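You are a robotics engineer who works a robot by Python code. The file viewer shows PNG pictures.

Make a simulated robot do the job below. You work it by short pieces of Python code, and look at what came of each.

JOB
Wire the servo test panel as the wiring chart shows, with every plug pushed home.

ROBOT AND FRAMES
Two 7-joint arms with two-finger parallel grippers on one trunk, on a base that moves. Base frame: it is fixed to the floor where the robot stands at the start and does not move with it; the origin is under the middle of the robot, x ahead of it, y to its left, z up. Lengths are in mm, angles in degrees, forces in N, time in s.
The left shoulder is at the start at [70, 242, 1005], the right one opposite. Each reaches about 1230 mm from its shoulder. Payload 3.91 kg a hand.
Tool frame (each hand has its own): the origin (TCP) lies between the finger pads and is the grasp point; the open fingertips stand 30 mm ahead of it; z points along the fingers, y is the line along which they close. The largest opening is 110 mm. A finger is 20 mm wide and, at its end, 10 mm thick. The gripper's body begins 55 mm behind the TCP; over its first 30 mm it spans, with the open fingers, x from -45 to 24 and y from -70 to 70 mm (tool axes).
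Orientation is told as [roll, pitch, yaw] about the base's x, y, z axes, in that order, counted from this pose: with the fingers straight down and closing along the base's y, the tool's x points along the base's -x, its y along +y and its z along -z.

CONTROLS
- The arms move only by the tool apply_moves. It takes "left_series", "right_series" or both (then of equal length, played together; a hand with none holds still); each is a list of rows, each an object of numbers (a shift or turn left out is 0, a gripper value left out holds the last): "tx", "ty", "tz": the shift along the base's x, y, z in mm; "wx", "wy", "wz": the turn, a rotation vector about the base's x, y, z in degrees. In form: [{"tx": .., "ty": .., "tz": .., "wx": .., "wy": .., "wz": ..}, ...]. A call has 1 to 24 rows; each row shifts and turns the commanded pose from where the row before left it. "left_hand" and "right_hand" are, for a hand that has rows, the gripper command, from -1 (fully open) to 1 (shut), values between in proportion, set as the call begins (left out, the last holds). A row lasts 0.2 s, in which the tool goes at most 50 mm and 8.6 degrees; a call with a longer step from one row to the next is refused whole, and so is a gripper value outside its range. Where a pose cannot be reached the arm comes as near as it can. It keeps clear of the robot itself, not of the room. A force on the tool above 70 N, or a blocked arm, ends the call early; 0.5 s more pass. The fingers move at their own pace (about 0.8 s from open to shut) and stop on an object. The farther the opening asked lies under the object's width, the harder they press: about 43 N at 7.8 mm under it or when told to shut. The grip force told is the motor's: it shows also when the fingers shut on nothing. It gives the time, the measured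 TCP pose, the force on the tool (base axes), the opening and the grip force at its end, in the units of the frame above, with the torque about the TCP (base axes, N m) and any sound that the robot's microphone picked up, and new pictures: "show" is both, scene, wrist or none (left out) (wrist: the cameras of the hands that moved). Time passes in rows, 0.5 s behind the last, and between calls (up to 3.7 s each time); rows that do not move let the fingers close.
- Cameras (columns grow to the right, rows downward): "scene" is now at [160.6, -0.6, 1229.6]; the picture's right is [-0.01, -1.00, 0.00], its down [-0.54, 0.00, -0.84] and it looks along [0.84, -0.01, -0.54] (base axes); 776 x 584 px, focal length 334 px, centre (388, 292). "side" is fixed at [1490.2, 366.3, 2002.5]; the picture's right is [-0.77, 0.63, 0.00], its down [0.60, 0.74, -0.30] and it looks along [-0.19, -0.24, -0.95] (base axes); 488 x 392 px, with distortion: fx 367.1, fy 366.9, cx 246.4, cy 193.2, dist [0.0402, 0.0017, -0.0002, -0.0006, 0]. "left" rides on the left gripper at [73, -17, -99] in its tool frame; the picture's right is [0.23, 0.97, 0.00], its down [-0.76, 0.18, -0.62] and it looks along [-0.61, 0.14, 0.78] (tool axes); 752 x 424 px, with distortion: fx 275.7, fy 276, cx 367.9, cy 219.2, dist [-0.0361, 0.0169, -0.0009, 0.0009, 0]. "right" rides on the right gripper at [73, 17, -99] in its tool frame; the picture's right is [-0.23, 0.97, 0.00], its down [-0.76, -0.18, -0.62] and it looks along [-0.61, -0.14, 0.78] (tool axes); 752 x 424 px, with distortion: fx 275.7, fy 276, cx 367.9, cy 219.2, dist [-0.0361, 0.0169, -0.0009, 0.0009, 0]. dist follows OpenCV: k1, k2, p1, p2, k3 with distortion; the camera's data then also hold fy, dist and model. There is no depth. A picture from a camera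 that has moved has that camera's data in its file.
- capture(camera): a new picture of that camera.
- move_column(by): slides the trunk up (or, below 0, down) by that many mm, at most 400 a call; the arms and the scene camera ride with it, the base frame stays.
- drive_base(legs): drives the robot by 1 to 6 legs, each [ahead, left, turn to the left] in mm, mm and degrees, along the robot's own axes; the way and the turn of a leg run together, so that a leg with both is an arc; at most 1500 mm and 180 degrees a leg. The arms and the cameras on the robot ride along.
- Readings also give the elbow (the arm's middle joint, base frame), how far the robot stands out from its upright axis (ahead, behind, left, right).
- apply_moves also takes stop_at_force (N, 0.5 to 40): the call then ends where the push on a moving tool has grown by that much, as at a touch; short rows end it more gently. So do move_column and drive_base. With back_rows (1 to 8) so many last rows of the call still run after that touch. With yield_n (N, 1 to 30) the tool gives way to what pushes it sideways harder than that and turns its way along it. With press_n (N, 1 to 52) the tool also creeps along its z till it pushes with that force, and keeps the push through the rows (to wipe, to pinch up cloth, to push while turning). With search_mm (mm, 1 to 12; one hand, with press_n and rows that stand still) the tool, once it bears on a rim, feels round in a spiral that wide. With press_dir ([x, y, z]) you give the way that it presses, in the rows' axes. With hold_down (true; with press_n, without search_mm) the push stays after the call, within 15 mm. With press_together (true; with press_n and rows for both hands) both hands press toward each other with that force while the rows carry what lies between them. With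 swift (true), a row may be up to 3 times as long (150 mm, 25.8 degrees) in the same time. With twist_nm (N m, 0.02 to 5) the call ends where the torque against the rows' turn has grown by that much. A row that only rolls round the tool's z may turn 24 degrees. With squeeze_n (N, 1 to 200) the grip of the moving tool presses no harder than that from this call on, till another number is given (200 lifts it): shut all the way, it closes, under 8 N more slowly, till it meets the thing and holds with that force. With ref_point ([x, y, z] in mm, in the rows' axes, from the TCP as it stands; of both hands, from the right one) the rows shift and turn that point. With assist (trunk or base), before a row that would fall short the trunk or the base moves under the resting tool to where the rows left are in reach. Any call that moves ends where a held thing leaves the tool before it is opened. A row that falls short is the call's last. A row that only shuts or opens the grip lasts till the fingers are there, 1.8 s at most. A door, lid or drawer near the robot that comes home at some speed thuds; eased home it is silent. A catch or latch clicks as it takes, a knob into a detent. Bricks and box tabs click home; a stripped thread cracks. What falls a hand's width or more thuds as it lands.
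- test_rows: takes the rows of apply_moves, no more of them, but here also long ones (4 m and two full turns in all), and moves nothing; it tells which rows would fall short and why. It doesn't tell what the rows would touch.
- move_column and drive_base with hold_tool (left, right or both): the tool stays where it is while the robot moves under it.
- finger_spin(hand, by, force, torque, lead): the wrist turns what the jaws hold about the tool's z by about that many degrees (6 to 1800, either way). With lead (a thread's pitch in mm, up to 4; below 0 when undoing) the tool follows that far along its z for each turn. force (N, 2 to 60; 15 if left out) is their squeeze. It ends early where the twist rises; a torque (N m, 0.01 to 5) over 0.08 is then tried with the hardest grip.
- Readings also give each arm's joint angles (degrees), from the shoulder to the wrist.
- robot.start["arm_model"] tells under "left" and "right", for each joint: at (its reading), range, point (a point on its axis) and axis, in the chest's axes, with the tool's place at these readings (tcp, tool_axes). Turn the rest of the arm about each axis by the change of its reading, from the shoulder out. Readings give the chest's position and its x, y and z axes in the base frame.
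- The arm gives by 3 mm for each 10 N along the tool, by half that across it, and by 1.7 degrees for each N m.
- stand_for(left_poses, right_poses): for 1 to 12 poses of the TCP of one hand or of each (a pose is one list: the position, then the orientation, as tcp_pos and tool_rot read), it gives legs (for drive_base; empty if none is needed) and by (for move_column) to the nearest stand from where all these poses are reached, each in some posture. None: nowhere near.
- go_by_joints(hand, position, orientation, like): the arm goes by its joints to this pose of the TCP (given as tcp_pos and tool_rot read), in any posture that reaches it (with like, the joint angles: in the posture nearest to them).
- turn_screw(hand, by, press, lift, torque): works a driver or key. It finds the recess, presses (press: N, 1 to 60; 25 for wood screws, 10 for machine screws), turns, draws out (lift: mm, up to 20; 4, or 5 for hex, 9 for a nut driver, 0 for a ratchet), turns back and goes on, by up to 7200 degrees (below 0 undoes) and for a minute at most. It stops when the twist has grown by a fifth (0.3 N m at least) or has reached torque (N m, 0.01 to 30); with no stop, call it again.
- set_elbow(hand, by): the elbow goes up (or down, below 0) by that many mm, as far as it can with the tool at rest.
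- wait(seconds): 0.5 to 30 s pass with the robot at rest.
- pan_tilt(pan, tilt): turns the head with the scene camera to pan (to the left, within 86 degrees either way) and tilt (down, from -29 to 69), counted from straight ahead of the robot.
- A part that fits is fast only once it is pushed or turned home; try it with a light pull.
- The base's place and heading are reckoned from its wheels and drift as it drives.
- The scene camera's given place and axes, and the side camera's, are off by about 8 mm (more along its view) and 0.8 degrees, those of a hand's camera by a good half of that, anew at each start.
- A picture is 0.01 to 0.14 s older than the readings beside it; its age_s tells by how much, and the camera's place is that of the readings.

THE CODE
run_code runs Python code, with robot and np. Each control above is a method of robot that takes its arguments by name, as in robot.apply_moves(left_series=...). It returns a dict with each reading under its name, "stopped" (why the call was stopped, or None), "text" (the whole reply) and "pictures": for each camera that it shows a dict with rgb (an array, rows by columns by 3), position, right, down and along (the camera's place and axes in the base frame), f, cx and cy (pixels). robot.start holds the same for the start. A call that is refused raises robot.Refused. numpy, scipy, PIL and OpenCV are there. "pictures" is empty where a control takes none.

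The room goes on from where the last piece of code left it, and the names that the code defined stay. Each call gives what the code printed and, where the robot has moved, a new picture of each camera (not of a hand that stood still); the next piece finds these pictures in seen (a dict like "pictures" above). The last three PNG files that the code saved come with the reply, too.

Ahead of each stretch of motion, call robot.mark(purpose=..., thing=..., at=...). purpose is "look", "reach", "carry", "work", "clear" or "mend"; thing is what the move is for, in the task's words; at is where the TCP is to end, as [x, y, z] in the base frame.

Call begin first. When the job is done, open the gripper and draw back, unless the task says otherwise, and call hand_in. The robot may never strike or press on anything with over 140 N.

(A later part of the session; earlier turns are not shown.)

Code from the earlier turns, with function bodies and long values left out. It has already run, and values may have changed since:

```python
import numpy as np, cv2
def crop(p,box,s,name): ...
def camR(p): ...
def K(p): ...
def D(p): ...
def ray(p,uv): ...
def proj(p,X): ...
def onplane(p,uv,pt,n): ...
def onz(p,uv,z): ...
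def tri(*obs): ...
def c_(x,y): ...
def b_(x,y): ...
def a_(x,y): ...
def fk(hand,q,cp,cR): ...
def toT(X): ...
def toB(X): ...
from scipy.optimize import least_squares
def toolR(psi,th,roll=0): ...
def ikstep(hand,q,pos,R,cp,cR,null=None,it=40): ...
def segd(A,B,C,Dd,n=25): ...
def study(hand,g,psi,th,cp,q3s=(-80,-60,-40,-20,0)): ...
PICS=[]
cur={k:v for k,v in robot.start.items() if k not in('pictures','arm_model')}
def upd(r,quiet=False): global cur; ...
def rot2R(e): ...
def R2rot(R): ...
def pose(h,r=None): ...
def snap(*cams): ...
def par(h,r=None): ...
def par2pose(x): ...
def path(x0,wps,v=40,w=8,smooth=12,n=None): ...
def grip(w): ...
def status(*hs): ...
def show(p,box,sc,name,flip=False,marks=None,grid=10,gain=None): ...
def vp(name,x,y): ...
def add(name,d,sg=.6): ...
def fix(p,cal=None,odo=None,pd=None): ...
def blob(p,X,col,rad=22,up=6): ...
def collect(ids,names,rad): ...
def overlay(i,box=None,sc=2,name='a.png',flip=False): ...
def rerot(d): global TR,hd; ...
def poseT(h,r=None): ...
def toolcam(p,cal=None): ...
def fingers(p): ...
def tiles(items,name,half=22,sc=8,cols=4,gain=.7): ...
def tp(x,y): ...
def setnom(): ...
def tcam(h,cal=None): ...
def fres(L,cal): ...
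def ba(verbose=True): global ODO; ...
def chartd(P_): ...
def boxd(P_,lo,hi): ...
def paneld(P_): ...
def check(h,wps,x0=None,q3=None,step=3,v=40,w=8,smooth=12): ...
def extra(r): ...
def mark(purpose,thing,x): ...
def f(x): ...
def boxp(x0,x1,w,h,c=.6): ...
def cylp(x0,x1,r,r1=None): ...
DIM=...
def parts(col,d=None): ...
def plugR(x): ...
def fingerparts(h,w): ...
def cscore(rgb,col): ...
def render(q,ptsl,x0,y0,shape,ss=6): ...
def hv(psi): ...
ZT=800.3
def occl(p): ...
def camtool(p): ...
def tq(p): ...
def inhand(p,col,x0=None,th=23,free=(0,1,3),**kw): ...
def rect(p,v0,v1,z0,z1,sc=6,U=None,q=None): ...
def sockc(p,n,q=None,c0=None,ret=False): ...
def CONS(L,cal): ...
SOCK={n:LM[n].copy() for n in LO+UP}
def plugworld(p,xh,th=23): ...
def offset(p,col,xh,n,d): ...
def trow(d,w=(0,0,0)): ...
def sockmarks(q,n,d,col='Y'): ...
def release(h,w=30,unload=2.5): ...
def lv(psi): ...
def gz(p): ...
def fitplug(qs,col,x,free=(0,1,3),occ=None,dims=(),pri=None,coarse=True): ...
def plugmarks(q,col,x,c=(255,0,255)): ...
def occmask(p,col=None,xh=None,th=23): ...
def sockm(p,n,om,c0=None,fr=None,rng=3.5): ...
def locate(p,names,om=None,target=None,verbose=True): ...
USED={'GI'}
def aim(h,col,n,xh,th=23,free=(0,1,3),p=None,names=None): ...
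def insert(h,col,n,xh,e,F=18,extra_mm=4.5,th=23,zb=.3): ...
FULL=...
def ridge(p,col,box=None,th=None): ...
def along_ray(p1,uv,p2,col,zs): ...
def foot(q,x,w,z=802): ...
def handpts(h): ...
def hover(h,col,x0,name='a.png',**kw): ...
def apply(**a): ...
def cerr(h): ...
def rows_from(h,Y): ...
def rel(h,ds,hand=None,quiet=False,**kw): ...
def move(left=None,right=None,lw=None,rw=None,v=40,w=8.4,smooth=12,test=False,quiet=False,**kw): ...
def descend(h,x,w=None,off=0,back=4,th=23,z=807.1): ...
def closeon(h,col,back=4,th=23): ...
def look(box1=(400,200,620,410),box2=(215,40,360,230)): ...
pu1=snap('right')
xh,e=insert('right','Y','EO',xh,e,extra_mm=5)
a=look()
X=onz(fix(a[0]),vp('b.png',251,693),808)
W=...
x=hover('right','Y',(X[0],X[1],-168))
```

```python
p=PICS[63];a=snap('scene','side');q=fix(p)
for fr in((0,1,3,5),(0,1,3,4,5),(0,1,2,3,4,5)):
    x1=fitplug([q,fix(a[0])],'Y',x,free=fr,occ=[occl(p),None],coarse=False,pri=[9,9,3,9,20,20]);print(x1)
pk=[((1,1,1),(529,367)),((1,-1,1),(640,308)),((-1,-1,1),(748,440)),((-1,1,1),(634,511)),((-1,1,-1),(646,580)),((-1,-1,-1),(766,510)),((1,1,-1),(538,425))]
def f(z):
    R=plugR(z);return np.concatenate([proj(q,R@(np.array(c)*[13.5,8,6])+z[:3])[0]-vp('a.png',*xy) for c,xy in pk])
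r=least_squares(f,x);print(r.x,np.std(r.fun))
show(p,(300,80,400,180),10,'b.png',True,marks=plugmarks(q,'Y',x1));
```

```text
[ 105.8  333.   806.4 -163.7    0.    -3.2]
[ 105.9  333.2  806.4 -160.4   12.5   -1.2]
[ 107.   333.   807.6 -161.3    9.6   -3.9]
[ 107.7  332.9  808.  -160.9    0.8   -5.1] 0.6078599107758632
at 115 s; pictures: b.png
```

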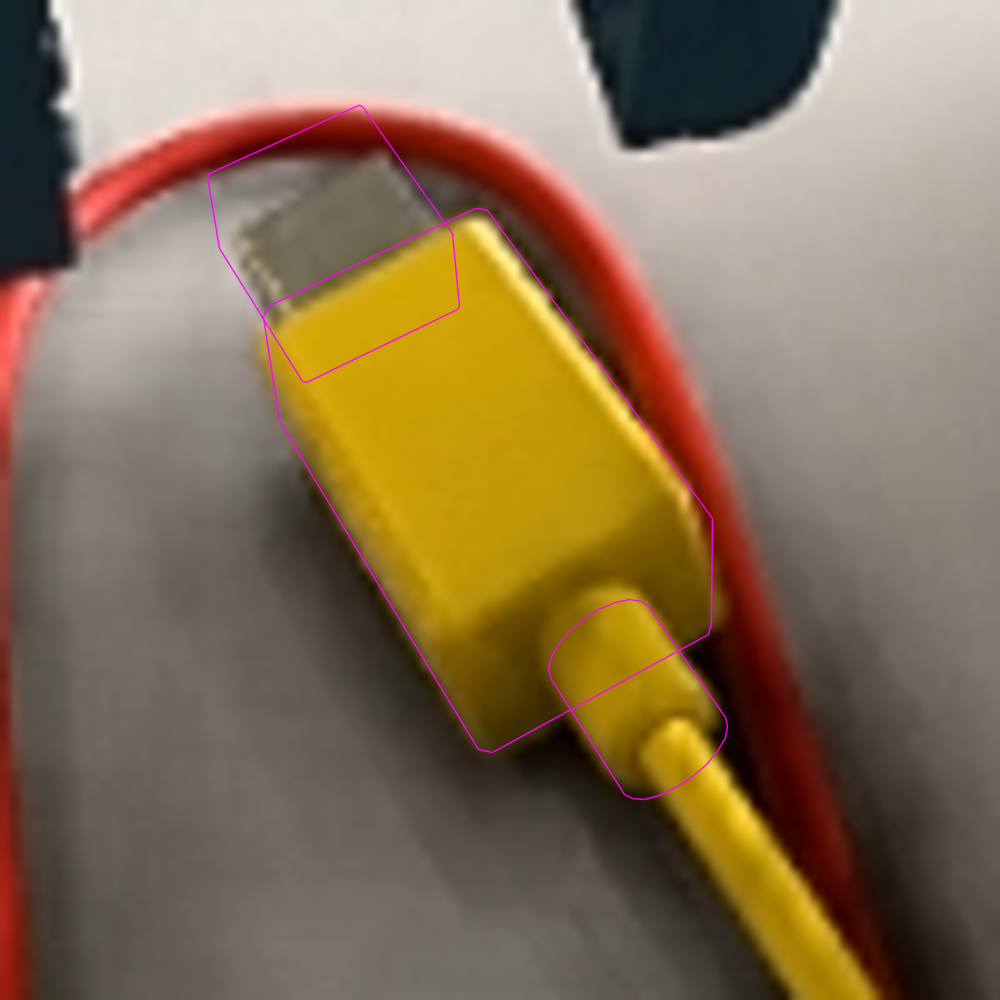

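```python
c0=np.array([106.8,333,0]);ps=-172;g=c0-4*hv(-162);l=lv(ps)
move(right=[(*(g+.5*l)[:2],832,ps,23),(*(g+.5*l)[:2],811.3,ps,23)],v=12,smooth=3,rw=29)
rel('right',[5*l,4*l])
xh=closeon('right','Y')
```

```text
right t116 G [ 111.4  333.5  812.  -172.1   23.1   -0.4] F [-0.3 -0.1 -0.2] w 28.9 0.1 q [  46.   50.  -90.  127. -112.   88.   72.] elb [  95. -139. 1113.]
   err [array([ 0.7, -0.3,  0.6])]
right t117 G [ 111.1  324.5  812.6 -172.1   23.1   -0.4] F [-0.5  0.6  0. ] w 28.9 0.0 q [  46.   51.  -90.  128. -112.   88.   71.] elb [  88. -145. 1116.]
right t118 G [ 110.8  324.4  812.7 -172.1   23.4   -0.4] F [ 0.5 -0.1 -0.5] w 15.8 43.1 q [  46.   51.  -90.  128. -111.   88.   71.] elb [  88. -145. 1116.]
pic 66 in hand [ 7.9 -0.3 -6.2 -1.2  0.   0. ]
at 118 s; pictures: scene, right, side, h.png
```

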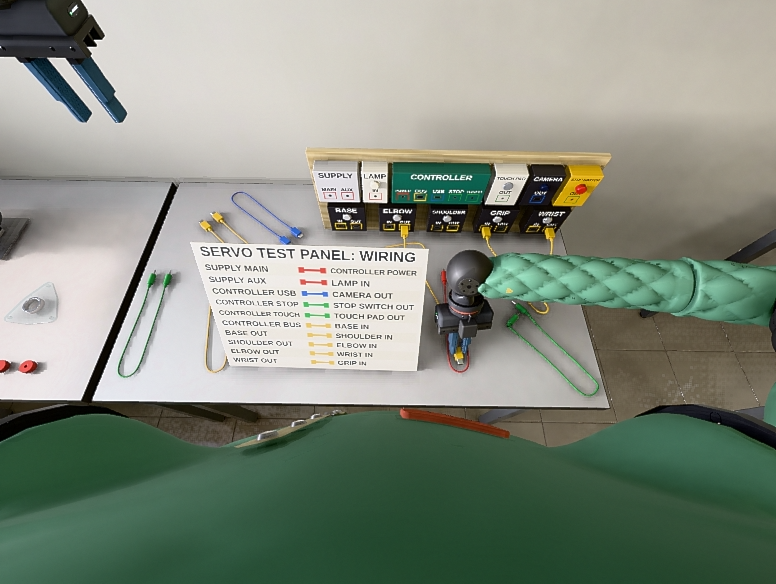

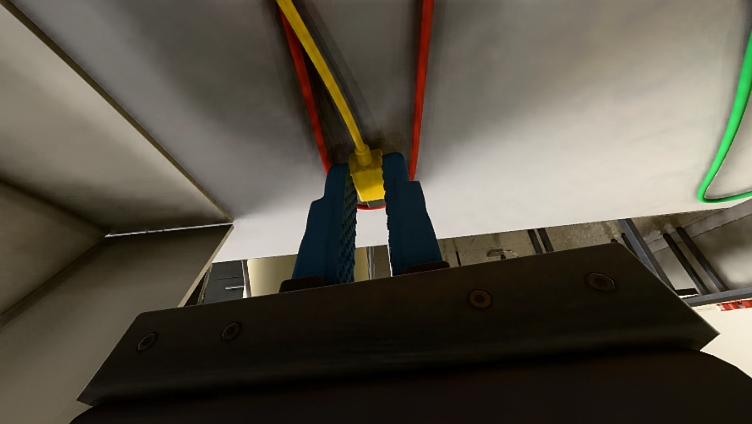

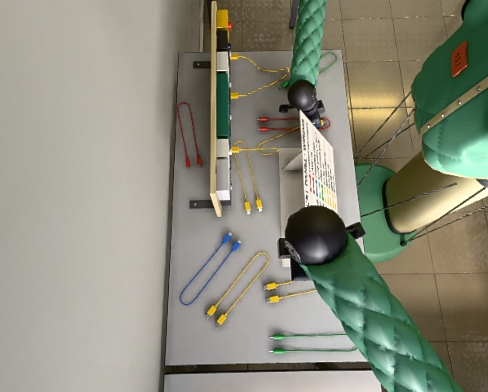

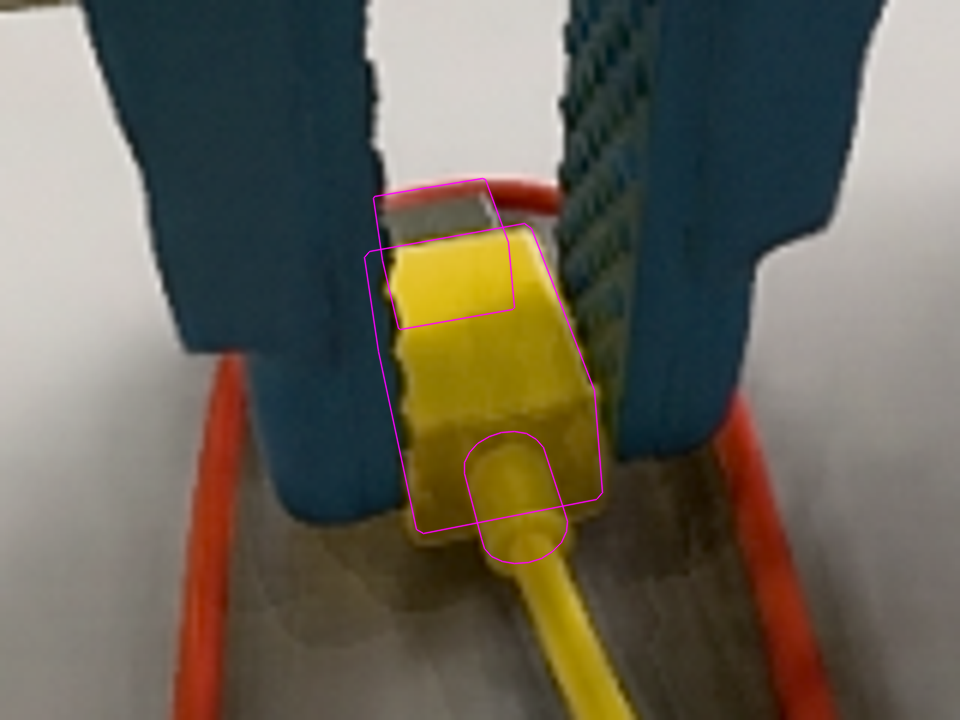

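```python
f_=hv(ps)
rel('right',[(0,0,0),(0,0,0),np.r_[3*f_[:2],-1.5],(0,0,-3.6)],hand=19)
xh=closeon('right','Y')
```

```text
right t119 G [ 109.5  323.7  808.7 -172.2   22.9   -0.4] F [-0.2 -0.   3.2] w 18.6 0.0 q [  45.   51.  -90.  128. -112.   87.   71.] elb [  84. -146. 1120.]
right t120 G [ 109.4  323.5  808.6 -172.2   23.    -0.4] F [-0.8  0.8  3.1] w 15.7 43.1 q [  45.   51.  -90.  128. -112.   87.   71.] elb [  84. -146. 1120.]
pic 67 in hand [ 5.5 -2.  -2.2 -5.7  0.   0. ]
at 120 s; pictures: scene, right, side, h.png
```

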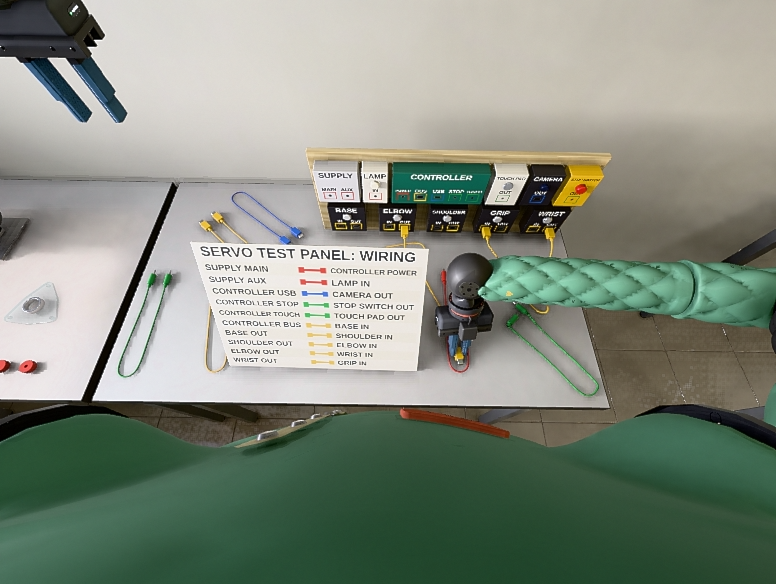

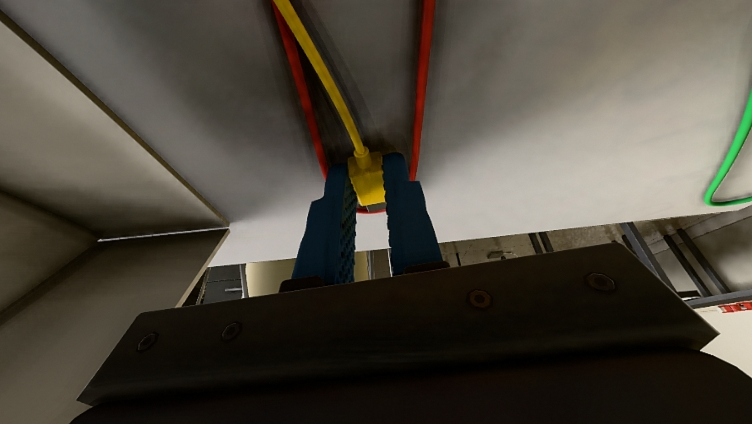

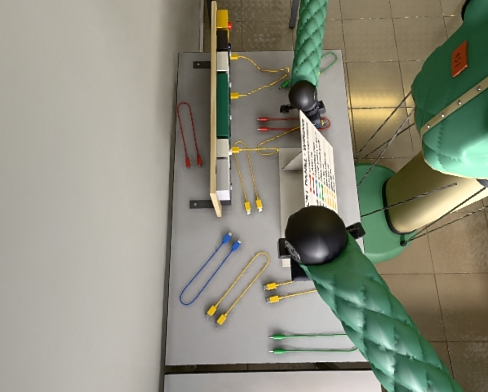

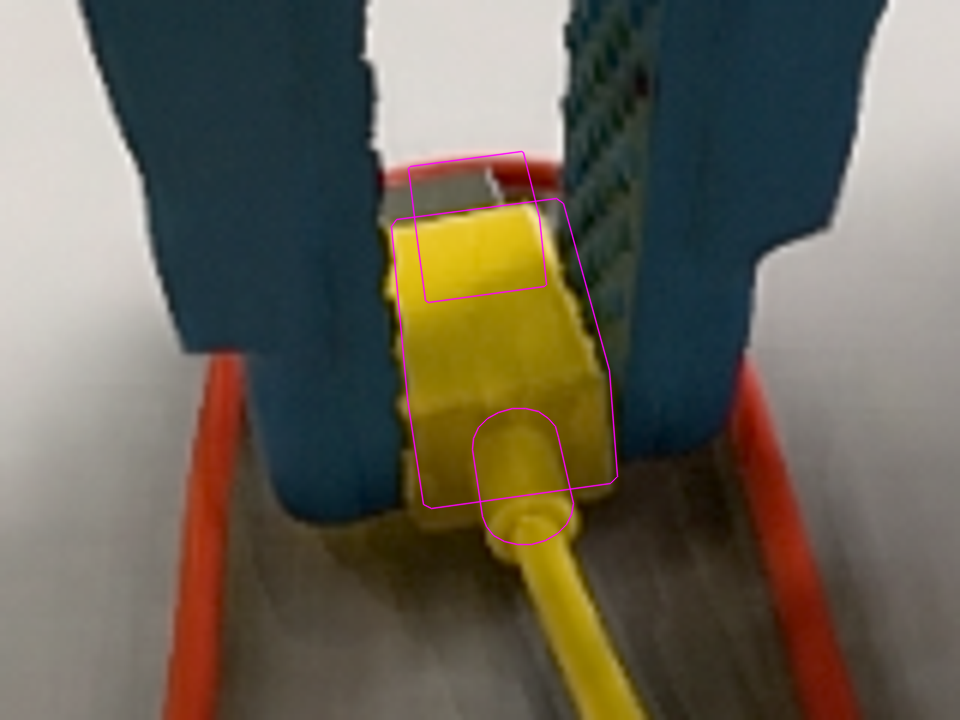

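```python
xh,c=inhand(PICS[67],'Y',(5,0,-2.2,0),free=(0,),coarse=False);print(xh)
def pre(n,col,xh,gap=9): 
    s=SOCK[n];return (s[0]-.8-gap-xh[0]-DIM[col]['L']/2-DIM[col]['nl'],s[1]-xh[1],s[2]-xh[2]+.5,0,23)
P_=pre('WI','Y',xh)
W=[(112,318,850,-170,23),(190,235,935,-115,20),(300,160,935,-45,20),(355,116,880,-3,23),(P_[0]-12,P_[1],P_[2]+2,0,23),P_]
check('right',W,step=4)
mark('carry','yellow cable plug to WRIST IN',P_)
if move(right=W,test=True): move(right=W,smooth=8)
xh,e=aim('right','Y','WI',xh,free=(0,))
a=look()
```

```text
[ 5.8  0.  -2.2  0.   0.   0. ]
3 [ 140.  289.  880. -151.   22.    0.] [  53.   52.  -90.  131. -109.   97.   52.] 13 37 140 73 173
7 [ 184.  241.  929. -119.   20.    0.] [  58.   56.  -90.  134. -114.  103.   20.] 10 68 139 110 179
11 [234. 205. 935. -87.  20.   0.] [  60.   59.  -90.  134. -125.  102.  -16.] 10 69 135 137 175
15 [284. 171. 935. -55.  20.   0.] [  60.   64.  -90.  133. -134.   92.  -52.] 11 108 87 180 169
19 [328. 138. 907. -24.  22.   0.] [  58.   69.  -90.  129. -140.   75.  -86.] 15 186 64 230 150
23 [383. 112. 862.   0.  23.   0.] [  56.   70.  -90.  119. -139.   57. -115.] 25 261 34 283 100
min: joint margin, hand-chart, hand-panel, forearm-chart, forearm-panel [ 10  29  34  66 100]
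23 every row is in reach
right t125 G [384.5 111.8 859.9   0.1  23.1   0.2] F [-0.4  0.   0.5] w 15.7 43.4 q [  73.   69. -109.  120. -140.   53. -108.] elb [  34. -247. 1302.]
   err [array([ 1.5,  0.2, -1.8])]
pic 68 in hand [ 4.7  0.  -2.2  0.   0.   0. ]
    SO [1.62, -0.75] score 0.95 vis 22 18
    GO [0.5, -1.0] score 0.95 vis 43 53
    WI [-0.38, -1.12] score 0.97 vis 5 15
panel shift [-1.46, -0.19, -0.16]
tip [414.7 112.8 857.8] socket-tip [8.77, -1.51, 1.22] plug ypr [ 0.2 -0.1  0.2]
[69, 70]
at 125 s; pictures: scene, right, side, a.png, b.png, c.png
```

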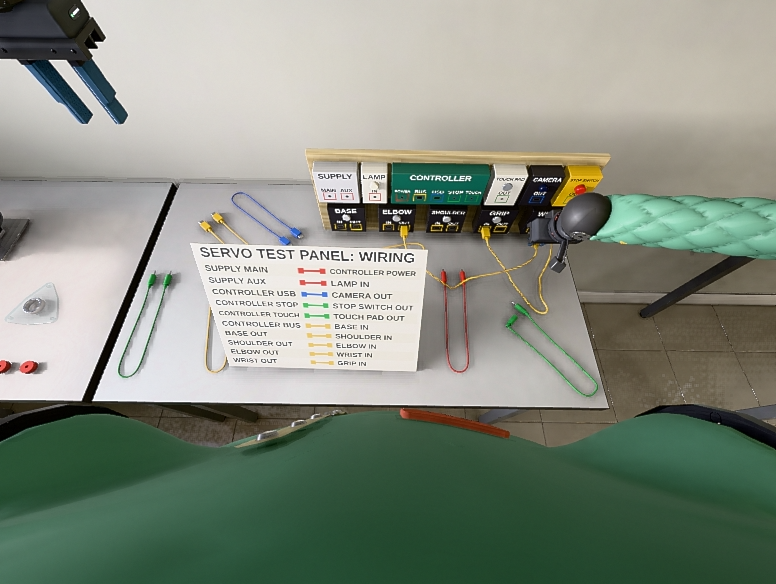

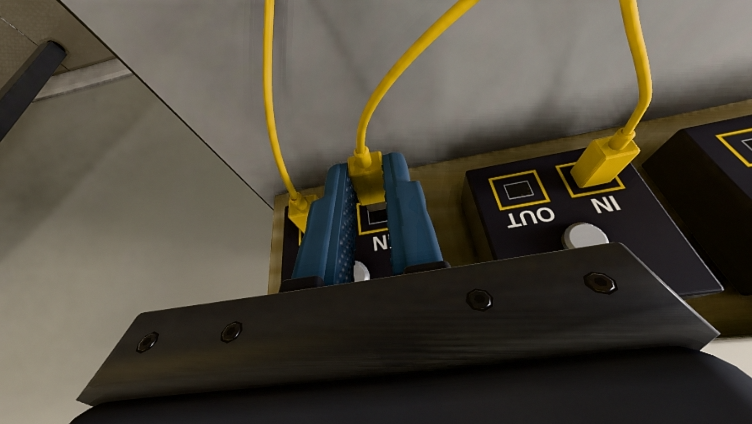

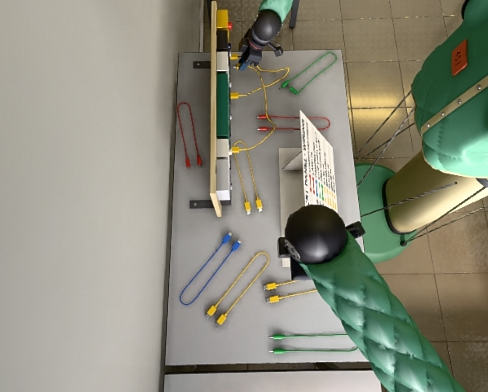

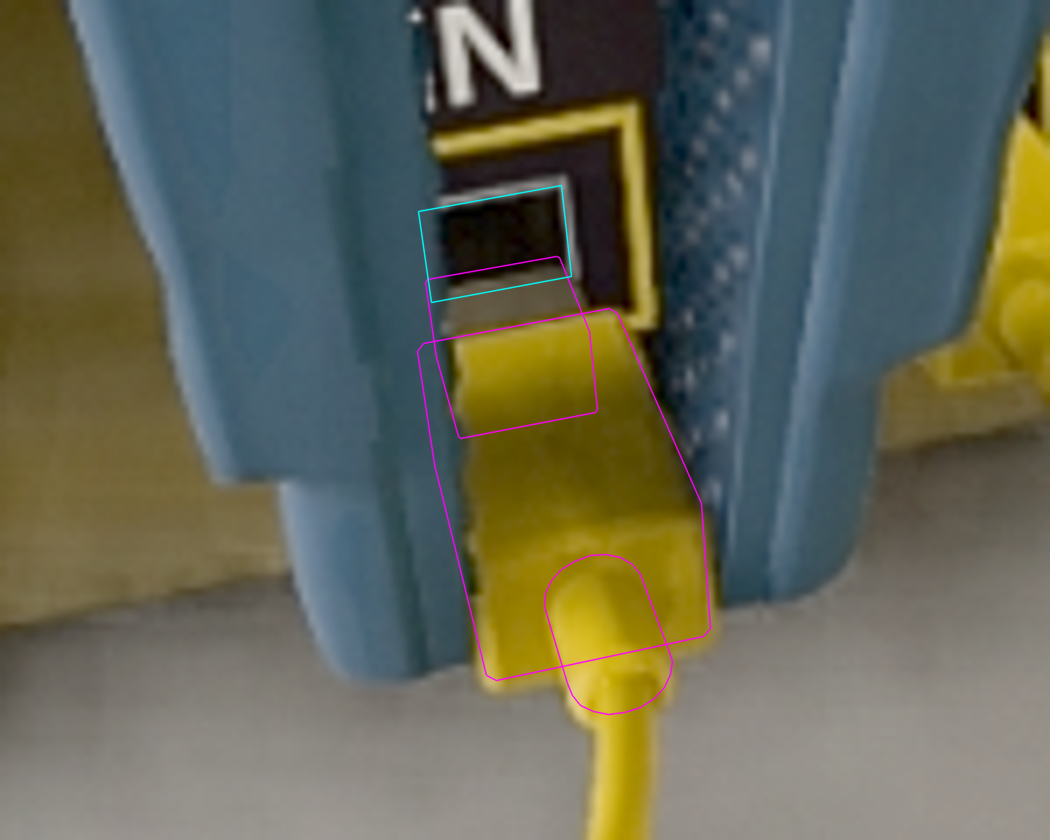

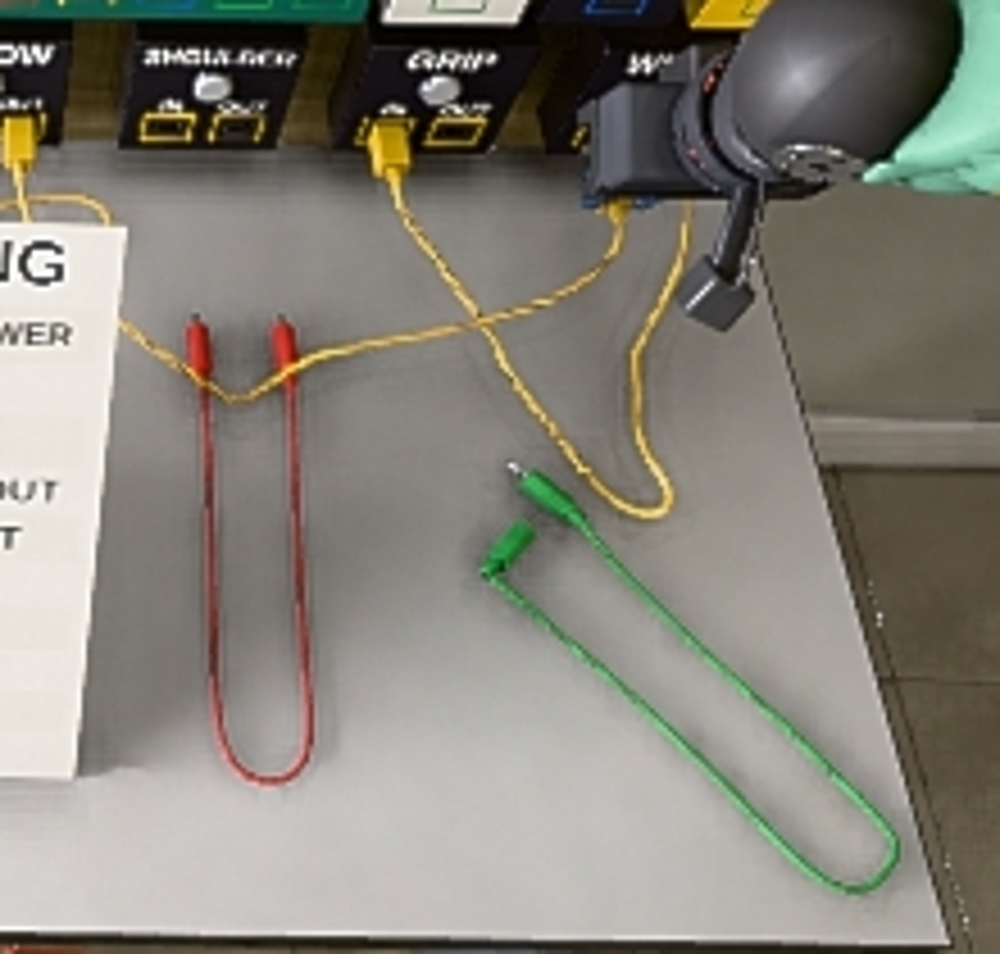

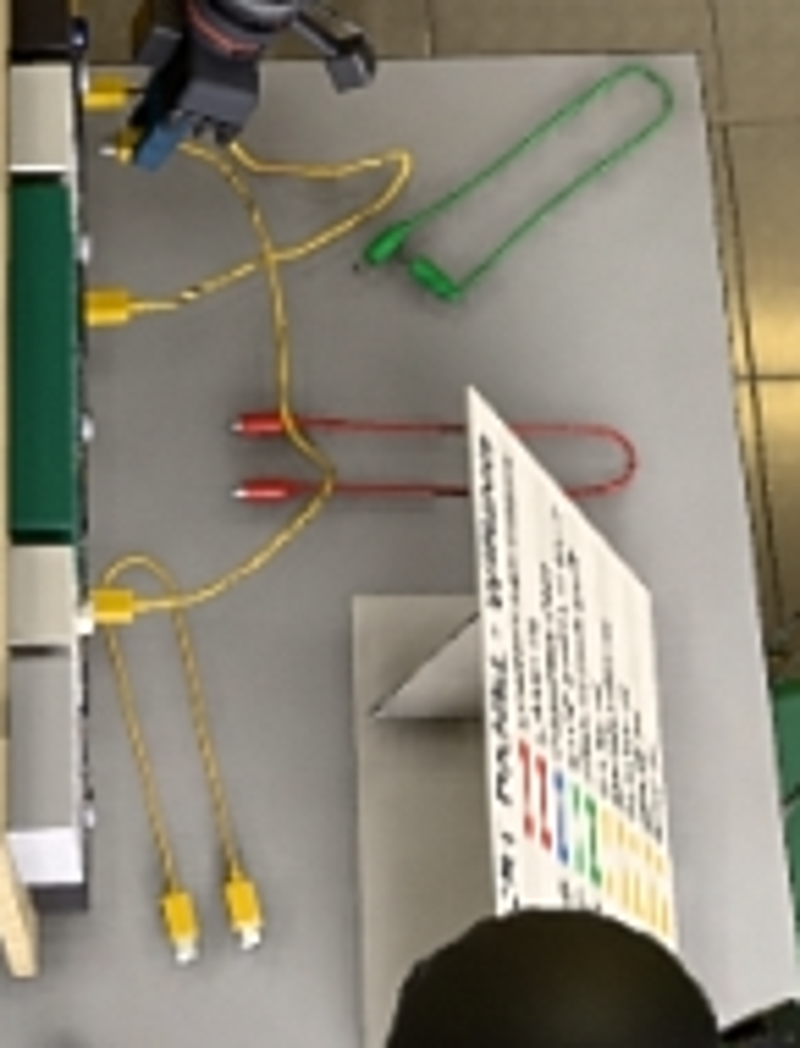

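```python
def insert(h,col,n,xh,e,F=18,extra_mm=5,th=23,zb=.3,free=(0,)):
    g0=par(h);mark('work','%s plug into %s'%({'Y':'yellow','R':'red','G':'green','B':'blue'}[col],FULL[n]),np.r_[g0[:3]+e+[DIM[col]['nl'],0,0],g0[3:]])
    a=max(.5,e[0]-3);T=e[0]-a+DIM[col]['nl']+extra_mm;k=int(np.ceil(T/2.5))
    r=rel(h,[(a*.45,e[1]*.7,(e[2]+zb)*.7),(a*.55,e[1]*.3,(e[2]+zb)*.3)]+[(T/k,0,0)]*k,stop_at_force=F)
    print('moved',par(h)-g0,'expected',e[0]+DIM[col]['nl']);return aim(h,col,n,xh,th,free=free)
xh,e=insert('right','Y','WI',xh,e,zb=-.8)
```

```text
>> heard: snap
right t128 G [406.5 111.2 861.8   0.3  22.4   0.3] F [-13.6   1.6   1.9] w 15.4 42.8 q [  73.   68. -109.  117. -137.   53. -111.] elb [  46. -239. 1302.]
moved [22.  -0.6  2.   0.2 -0.7  0.1] expected 21.773499492694327
pic 71 in hand [ 3.9  0.  -2.2  0.   0.   0. ]
    GO [-0.38, -0.5] score 0.96 vis 43 53
panel shift [-0.05, -0.41, -0.41]
tip [437.  111.  859.4] socket-tip [-12.06, 0.13, -0.66] plug ypr [0.3 0.6 0.2]
at 128 s; pictures: scene, right, side, a.png
```

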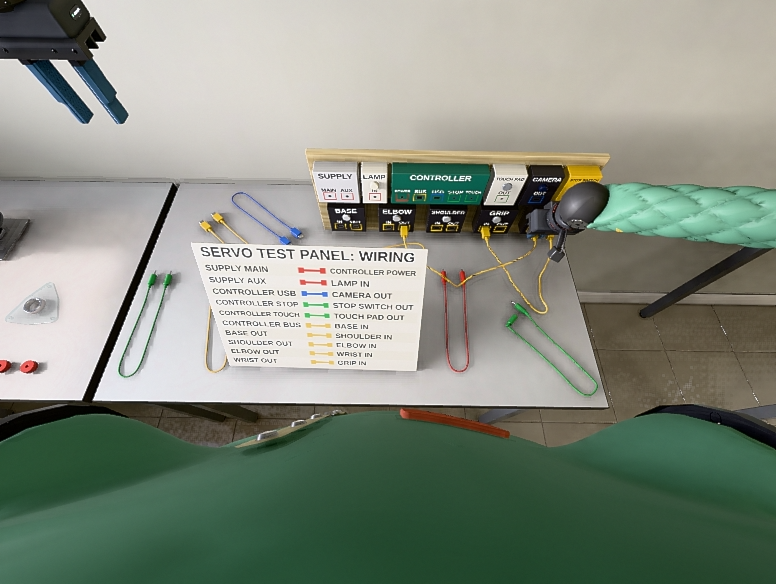

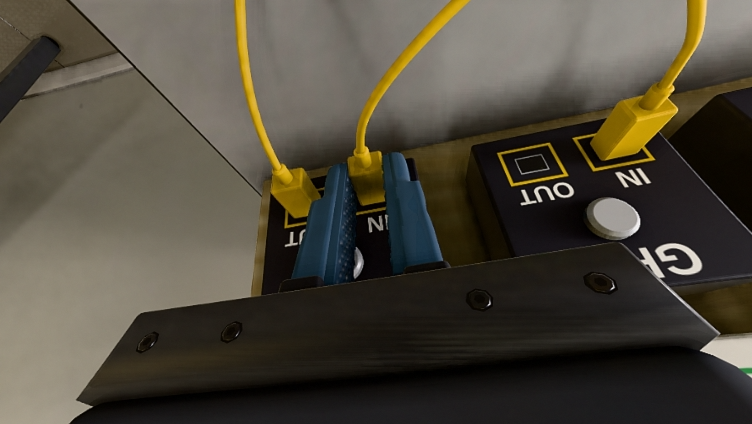

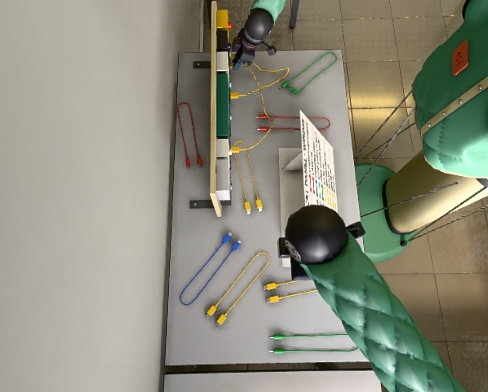

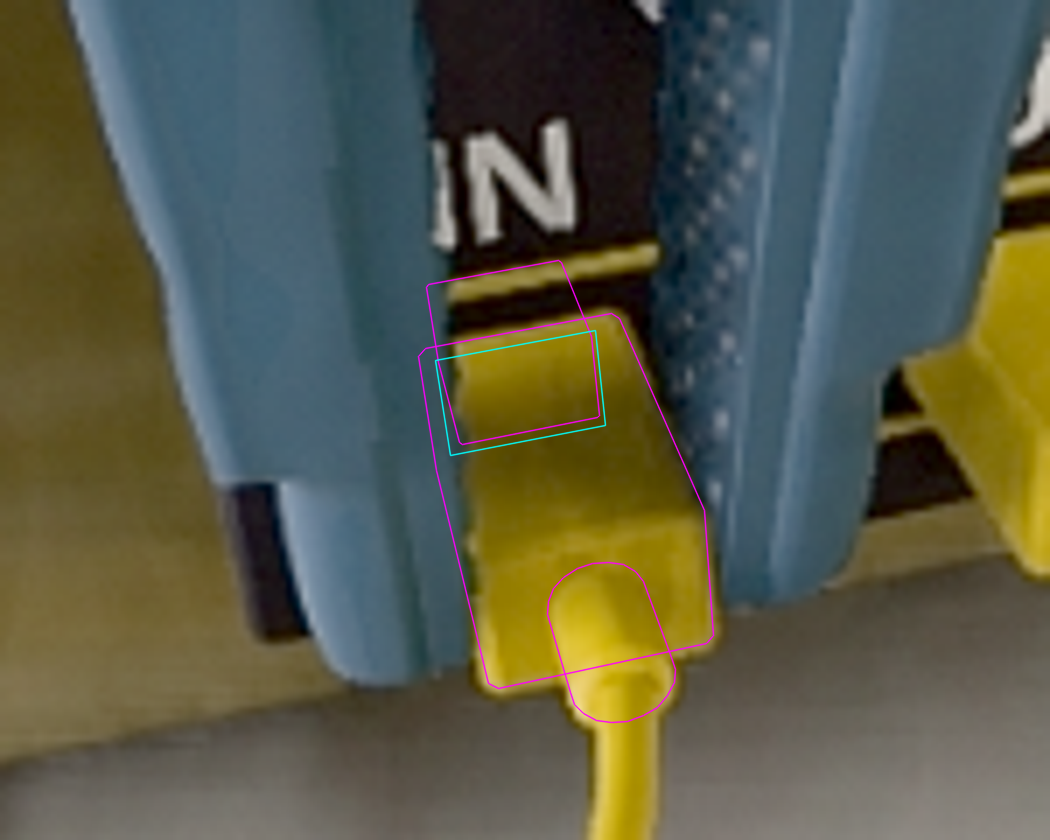

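```python
USED.add('WI');status('left')
WL=[(325,740,1180,60,12),(332,640,1080,94,20),(334,620,850,96,23)]
check('left',WL,step=3,q3=-100);check('left',WL,step=30,q3=-80)
W=[(335,612,900,90,20),(345,560,1010,40,14),(368,510,990,5,12),(374,488,880,0,16),(386,486.5,860,0,23)]
check('left',W,x0=(334,620,807,96,23),q3=-105,step=2)
check('left',[(386,321.5,860,0,23)],x0=(374,486,900,0,16),q3=-105,step=1)
```

```text
left t128 G [ 276.6  865.2 1265.7    0.9   -0.1    0.2] F [-0.6 -0.  -0.1] w 35.8 0.0 q [  94.   77.  -80.  133.  -80.  100. -123.] elb [ -36. 1250. 1398.]
0 [ 280.  857. 1260.    5.    1.    0.] [ 111.   75. -100.  132.  -80.   94. -120.] 12 280 326 359 348
3 [ 299.  808. 1227.   28.    5.    0.] [ 106.   69. -100.  133.  -87.   90.  -89.] 11 243 293 324 340
6 [ 318.  759. 1193.   51.   10.    0.] [ 102.   61. -100.  133.  -94.   92.  -58.] 11 208 244 295 322
9 [ 328.  699. 1139.   74.   15.    0.] [  95.   49. -100.  130.  -98.   97.  -27.] 14 154 176 246 278
12 [ 332.  639. 1065.   94.   20.    0.] [  87.   39. -100.  123.  -99.  101.   -2.] 14 93 95 184 194
15 [333. 629. 948.  95.  22.   0.] [  75.   36. -100.  117. -110.  101.   -2.] 14 59 30 93 92
18 [334. 620. 850.  96.  23.   0.] [  66.   34. -100.  110. -118.   99.   -3.] 16 75 28 32 38
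min: joint margin, hand-chart, hand-panel, forearm-chart, forearm-panel [10 59 28 32 38]
18 [334. 620. 850.  96.  23.   0.] [  50.   34.  -80.  110. -130.  111.  -12.] 4 75 28 -43 42
min: joint margin, hand-chart, hand-panel, forearm-chart, forearm-panel [ -1  59  28 -43  42]
1 [335. 615. 866.  92.  21.   0.] [  72.   33. -105.  112. -116.   95.   -4.] 20 71 32 50 47
3 [337. 603. 919.  81.  19.   0.] [  76.   34. -105.  117. -115.   94.  -12.] 21 60 30 71 84
5 [340. 587. 954.  66.  17.   0.] [  80.   34. -105.  120. -115.   92.  -25.] 23 46 26 86 117
7 [343. 570. 988.  50.  15.   0.] [  83.   34. -105.  122. -115.   89.  -39.] 22 50 42 112 148
9 [ 349.  552. 1007.   34.   14.    0.] [  85.   34. -105.  123. -114.   85.  -54.] 21 50 58 129 164
11 [359. 530. 998.  19.  13.   0.] [  85.   33. -105.  121. -115.   82.  -69.] 23 41 49 126 154
13 [368. 508. 979.   5.  12.   0.] [  83.   31. -105.  119. -117.   78.  -83.] 25 29 36 116 134
15 [373. 493. 903.   1.  15.   0.] [  75.   29. -105.  115. -127.   77.  -86.] 29 35 30 58 83
17 [386. 486. 860.   0.  23.   0.] [  70.   29. -105.  113. -140.   76.  -85.] 24 28 31 25 75
min: joint margin, hand-chart, hand-panel, forearm-chart, forearm-panel [20 18 26 25 38]
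0 [375. 470. 896.   0.  17.   0.] [  74.   27. -105.  114. -129.   77.  -85.] 30 40 31 52 80
1 [378. 437. 888.   0.  18.   0.] [  73.   23. -105.  111. -131.   78.  -84.] 33 46 31 46 77
2 [380. 404. 880.   0.  20.   0.] [  72.   20. -105.  109. -133.   78.  -82.] 31 43 31 42 74
3 [382. 371. 872.   0.  21.   0.] [  72.   16. -105.  106. -134.   79.  -81.] 30 47 31 38 72
4 [385. 338. 864.   0.  22.   0.] [  71.   13. -105.  103. -136.   79.  -80.] 28 61 31 36 72
5 [386. 322. 860.   0.  23.   0.] [  70.   11. -105.  102. -137.   80.  -80.] 27 72 31 35 72
min: joint margin, hand-chart, hand-panel, forearm-chart, forearm-panel [27 40 31 35 72]
at 128 s; pictures: none, as the robot has not moved
```

```python
mark('clear','plug in WRIST IN',(385,111,895,0,23));release('right',24,2.5)
mark('reach','yellow cable plug for ELBOW IN',(334,620,807,96,23))
WL=[(325,740,1180,60,12),(332,640,1080,94,20),(333,628,980,96,22)]
WR=[(385,111,900,0,23),(330,112,950,4,23),(250,120,960,12,23)]
if move(left=WL,right=WR,test=True): move(left=WL,right=WR,lw=30)
check('left',[(334,620,807,96,23)],step=2)
```

```text
15 every row is in reach
left t134 G [332.4 625.7 979.4  95.9  22.2   0.2] F [-0.6  0.6 -0.5] w 29.7 0.1 q [  82.   36. -104.  120. -105.   99.    1.] elb [ 256. 1028. 1308.]
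right t134 G [250.8 121.  960.3  11.6  23.1   0. ] F [ 0.2  0.  -0.3] w 23.8 0.0 q [  77.   84. -109.  140. -139.   57. -120.] elb [ -93. -287. 1347.]
   err [array([-0.2, -1.2, -0.3]), array([0.6, 0.9, 0.2])]
1 [333. 624. 928.  96.  22.   0.] [  77.   35. -104.  116. -110.   98.   -0.] 17 60 29 84 76
3 [334. 622. 859.  96.  23.   0.] [  71.   34. -104.  111. -115.   96.   -2.] 19 75 28 48 40
5 [334. 620. 807.  96.  23.   0.] [  66.   32. -104.  107. -119.   94.   -3.] 21 82 28 21 37
min: joint margin, hand-chart, hand-panel, forearm-chart, forearm-panel [17 58 28 21 37]
at 134 s; pictures: scene, right, left, side
```

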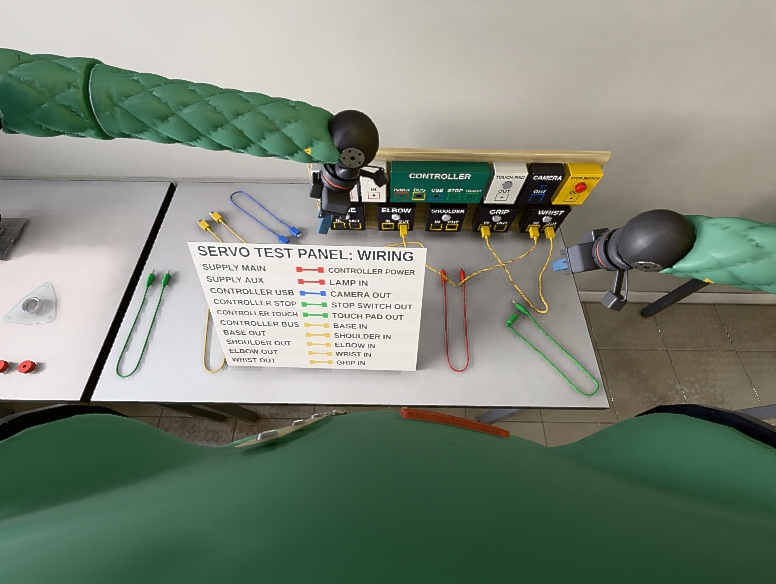

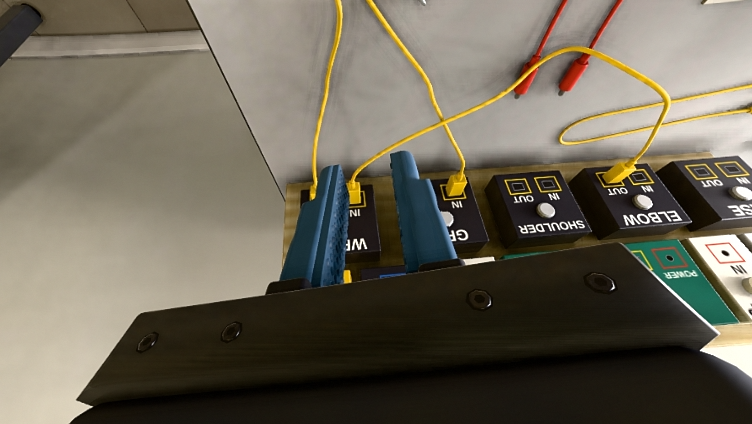

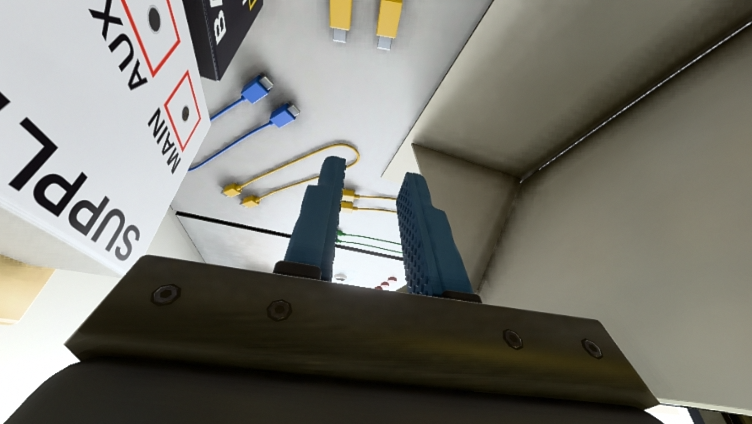

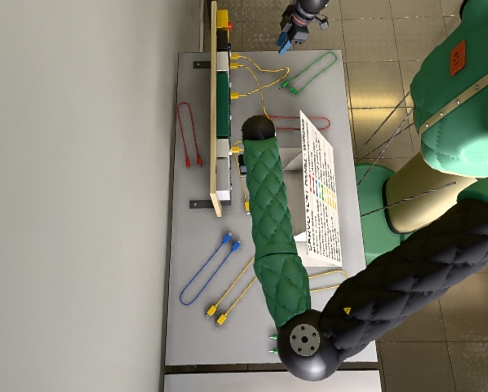

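```python
pl1=snap('left')
move(left=[(334,620,850,96,23)],v=30)
x=hover('left','Y',(333.4,623.7,100));check('left',[(334,620,807,98,23)],step=2)
p=PICS[-1];xa=fitplug([fix(p)],'Y',(372.4,631.7,806.4,100),occ=[occl(p)]);print(xa,camtool(p)[0],poseT('left')[0])
```

```text
left t136 G [335.6 620.5 849.4  96.   23.   -0.1] F [-0.2  0.4 -0.5] w 29.7 0.0 q [  74.   32. -109.  112. -114.   93.    1.] elb [ 259.  999. 1239.]
   err [array([ 1.1,  0.3, -0.4])]
pic 73 plug [332.  623.3 806.4 100.7   0.    0. ]
1 [334. 620. 807.  98.  23.   0.] [  70.   31. -109.  107. -116.   91.    1.] 24 85 25 36 33
min: joint margin, hand-chart, hand-panel, forearm-chart, forearm-panel [23 79 25 36 33]
[370.6 631.8 806.4 101.    0.    0. ] [335.2 610.7 873.9] [336.7 610.  874.3]
at 136 s; pictures: scene, left, side, a.png
```

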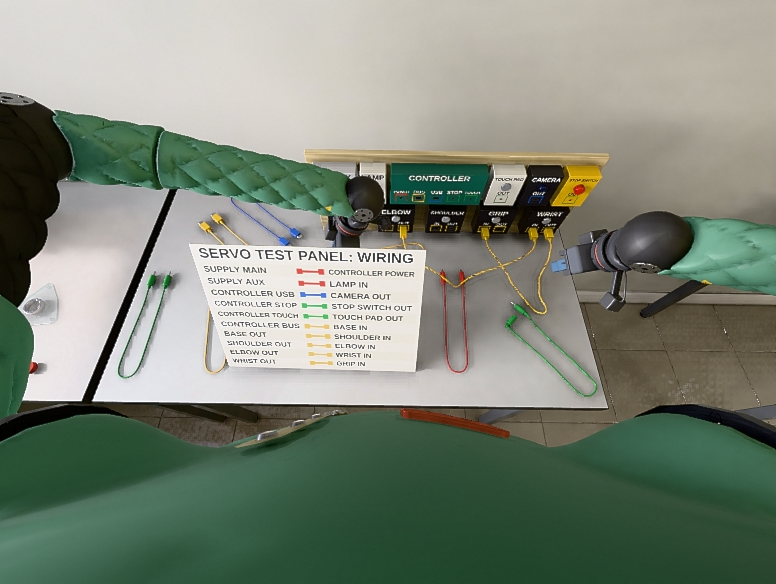

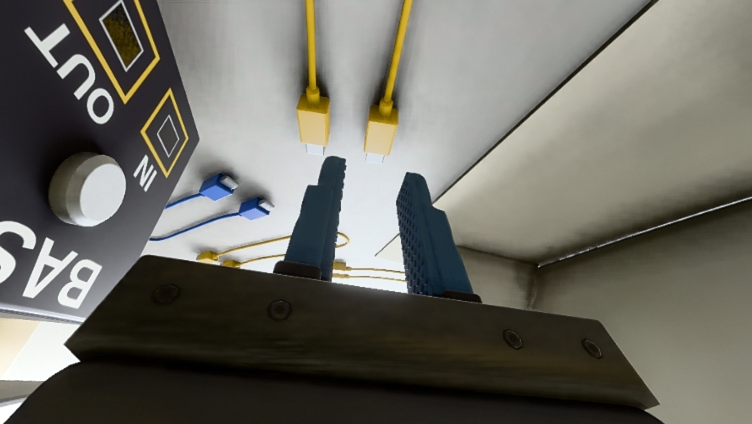

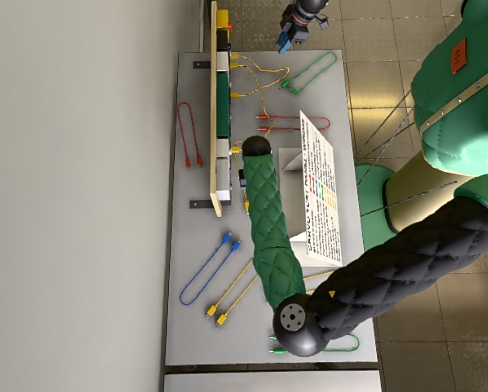

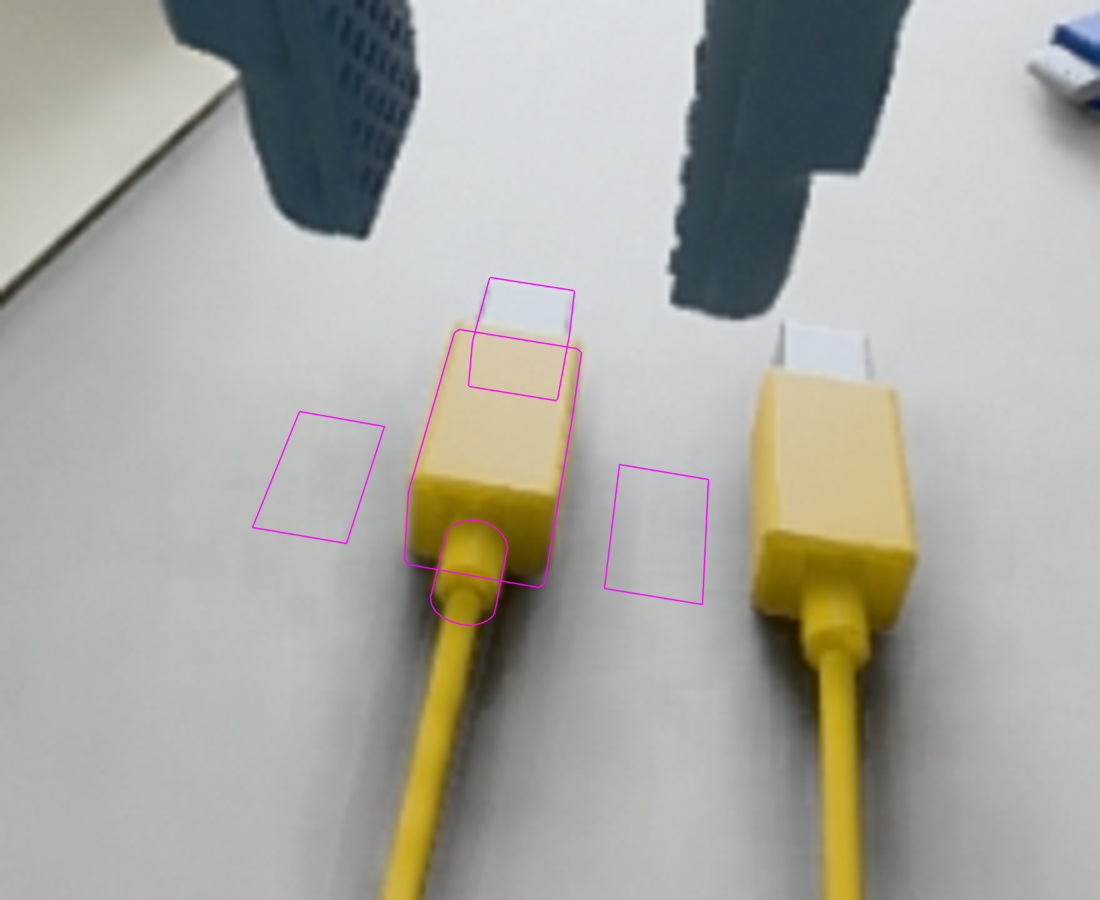

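```python
def closeon(h,col,back=4,th=23,free=(0,)):
    r=rel(h,[(0,0,0)],hand=0);p=snap(h);z=ZT+DIM[col]['H']/2-gz(p)
    if cur[h+'_ft_force'][2]>1.8: z=min(z,DIM[col]['H']/2-6.6)
    xh,c=inhand(p,col,(back,0,z,0),th,coarse=False,free=free);print('pic',p['id'],'in hand',xh)
    show(p,(290,120,450,240),6,'h.png',True,gain=.7,marks=plugmarks(c,col,xh));return xh
x[0]+=.8;x[1]+=1;x[3]=99
if descend('left',x,None,0,z=807.2): xh=closeon('left','Y')
```

```text
left t137 G [332.2 622.  807.9  99.   23.2   0.2] F [-0.4 -0.2 -1. ] w 29.7 0.1 q [  71.   32. -110.  108. -116.   91.    2.] elb [ 254.  990. 1216.]
   err [array([-0.8,  1.2,  0.5])]
left t138 G [332.2 622.2 807.7  99.   23.2  -0.4] F [ 0.6 -0.4 -0.2] w 16.0 43.1 q [  71.   32. -110.  108. -116.   91.    3.] elb [ 254.  990. 1216.]
pic 74 in hand [ 1.8  0.  -1.6  0.   0.   0. ]
at 138 s; pictures: scene, left, side, h.png
```

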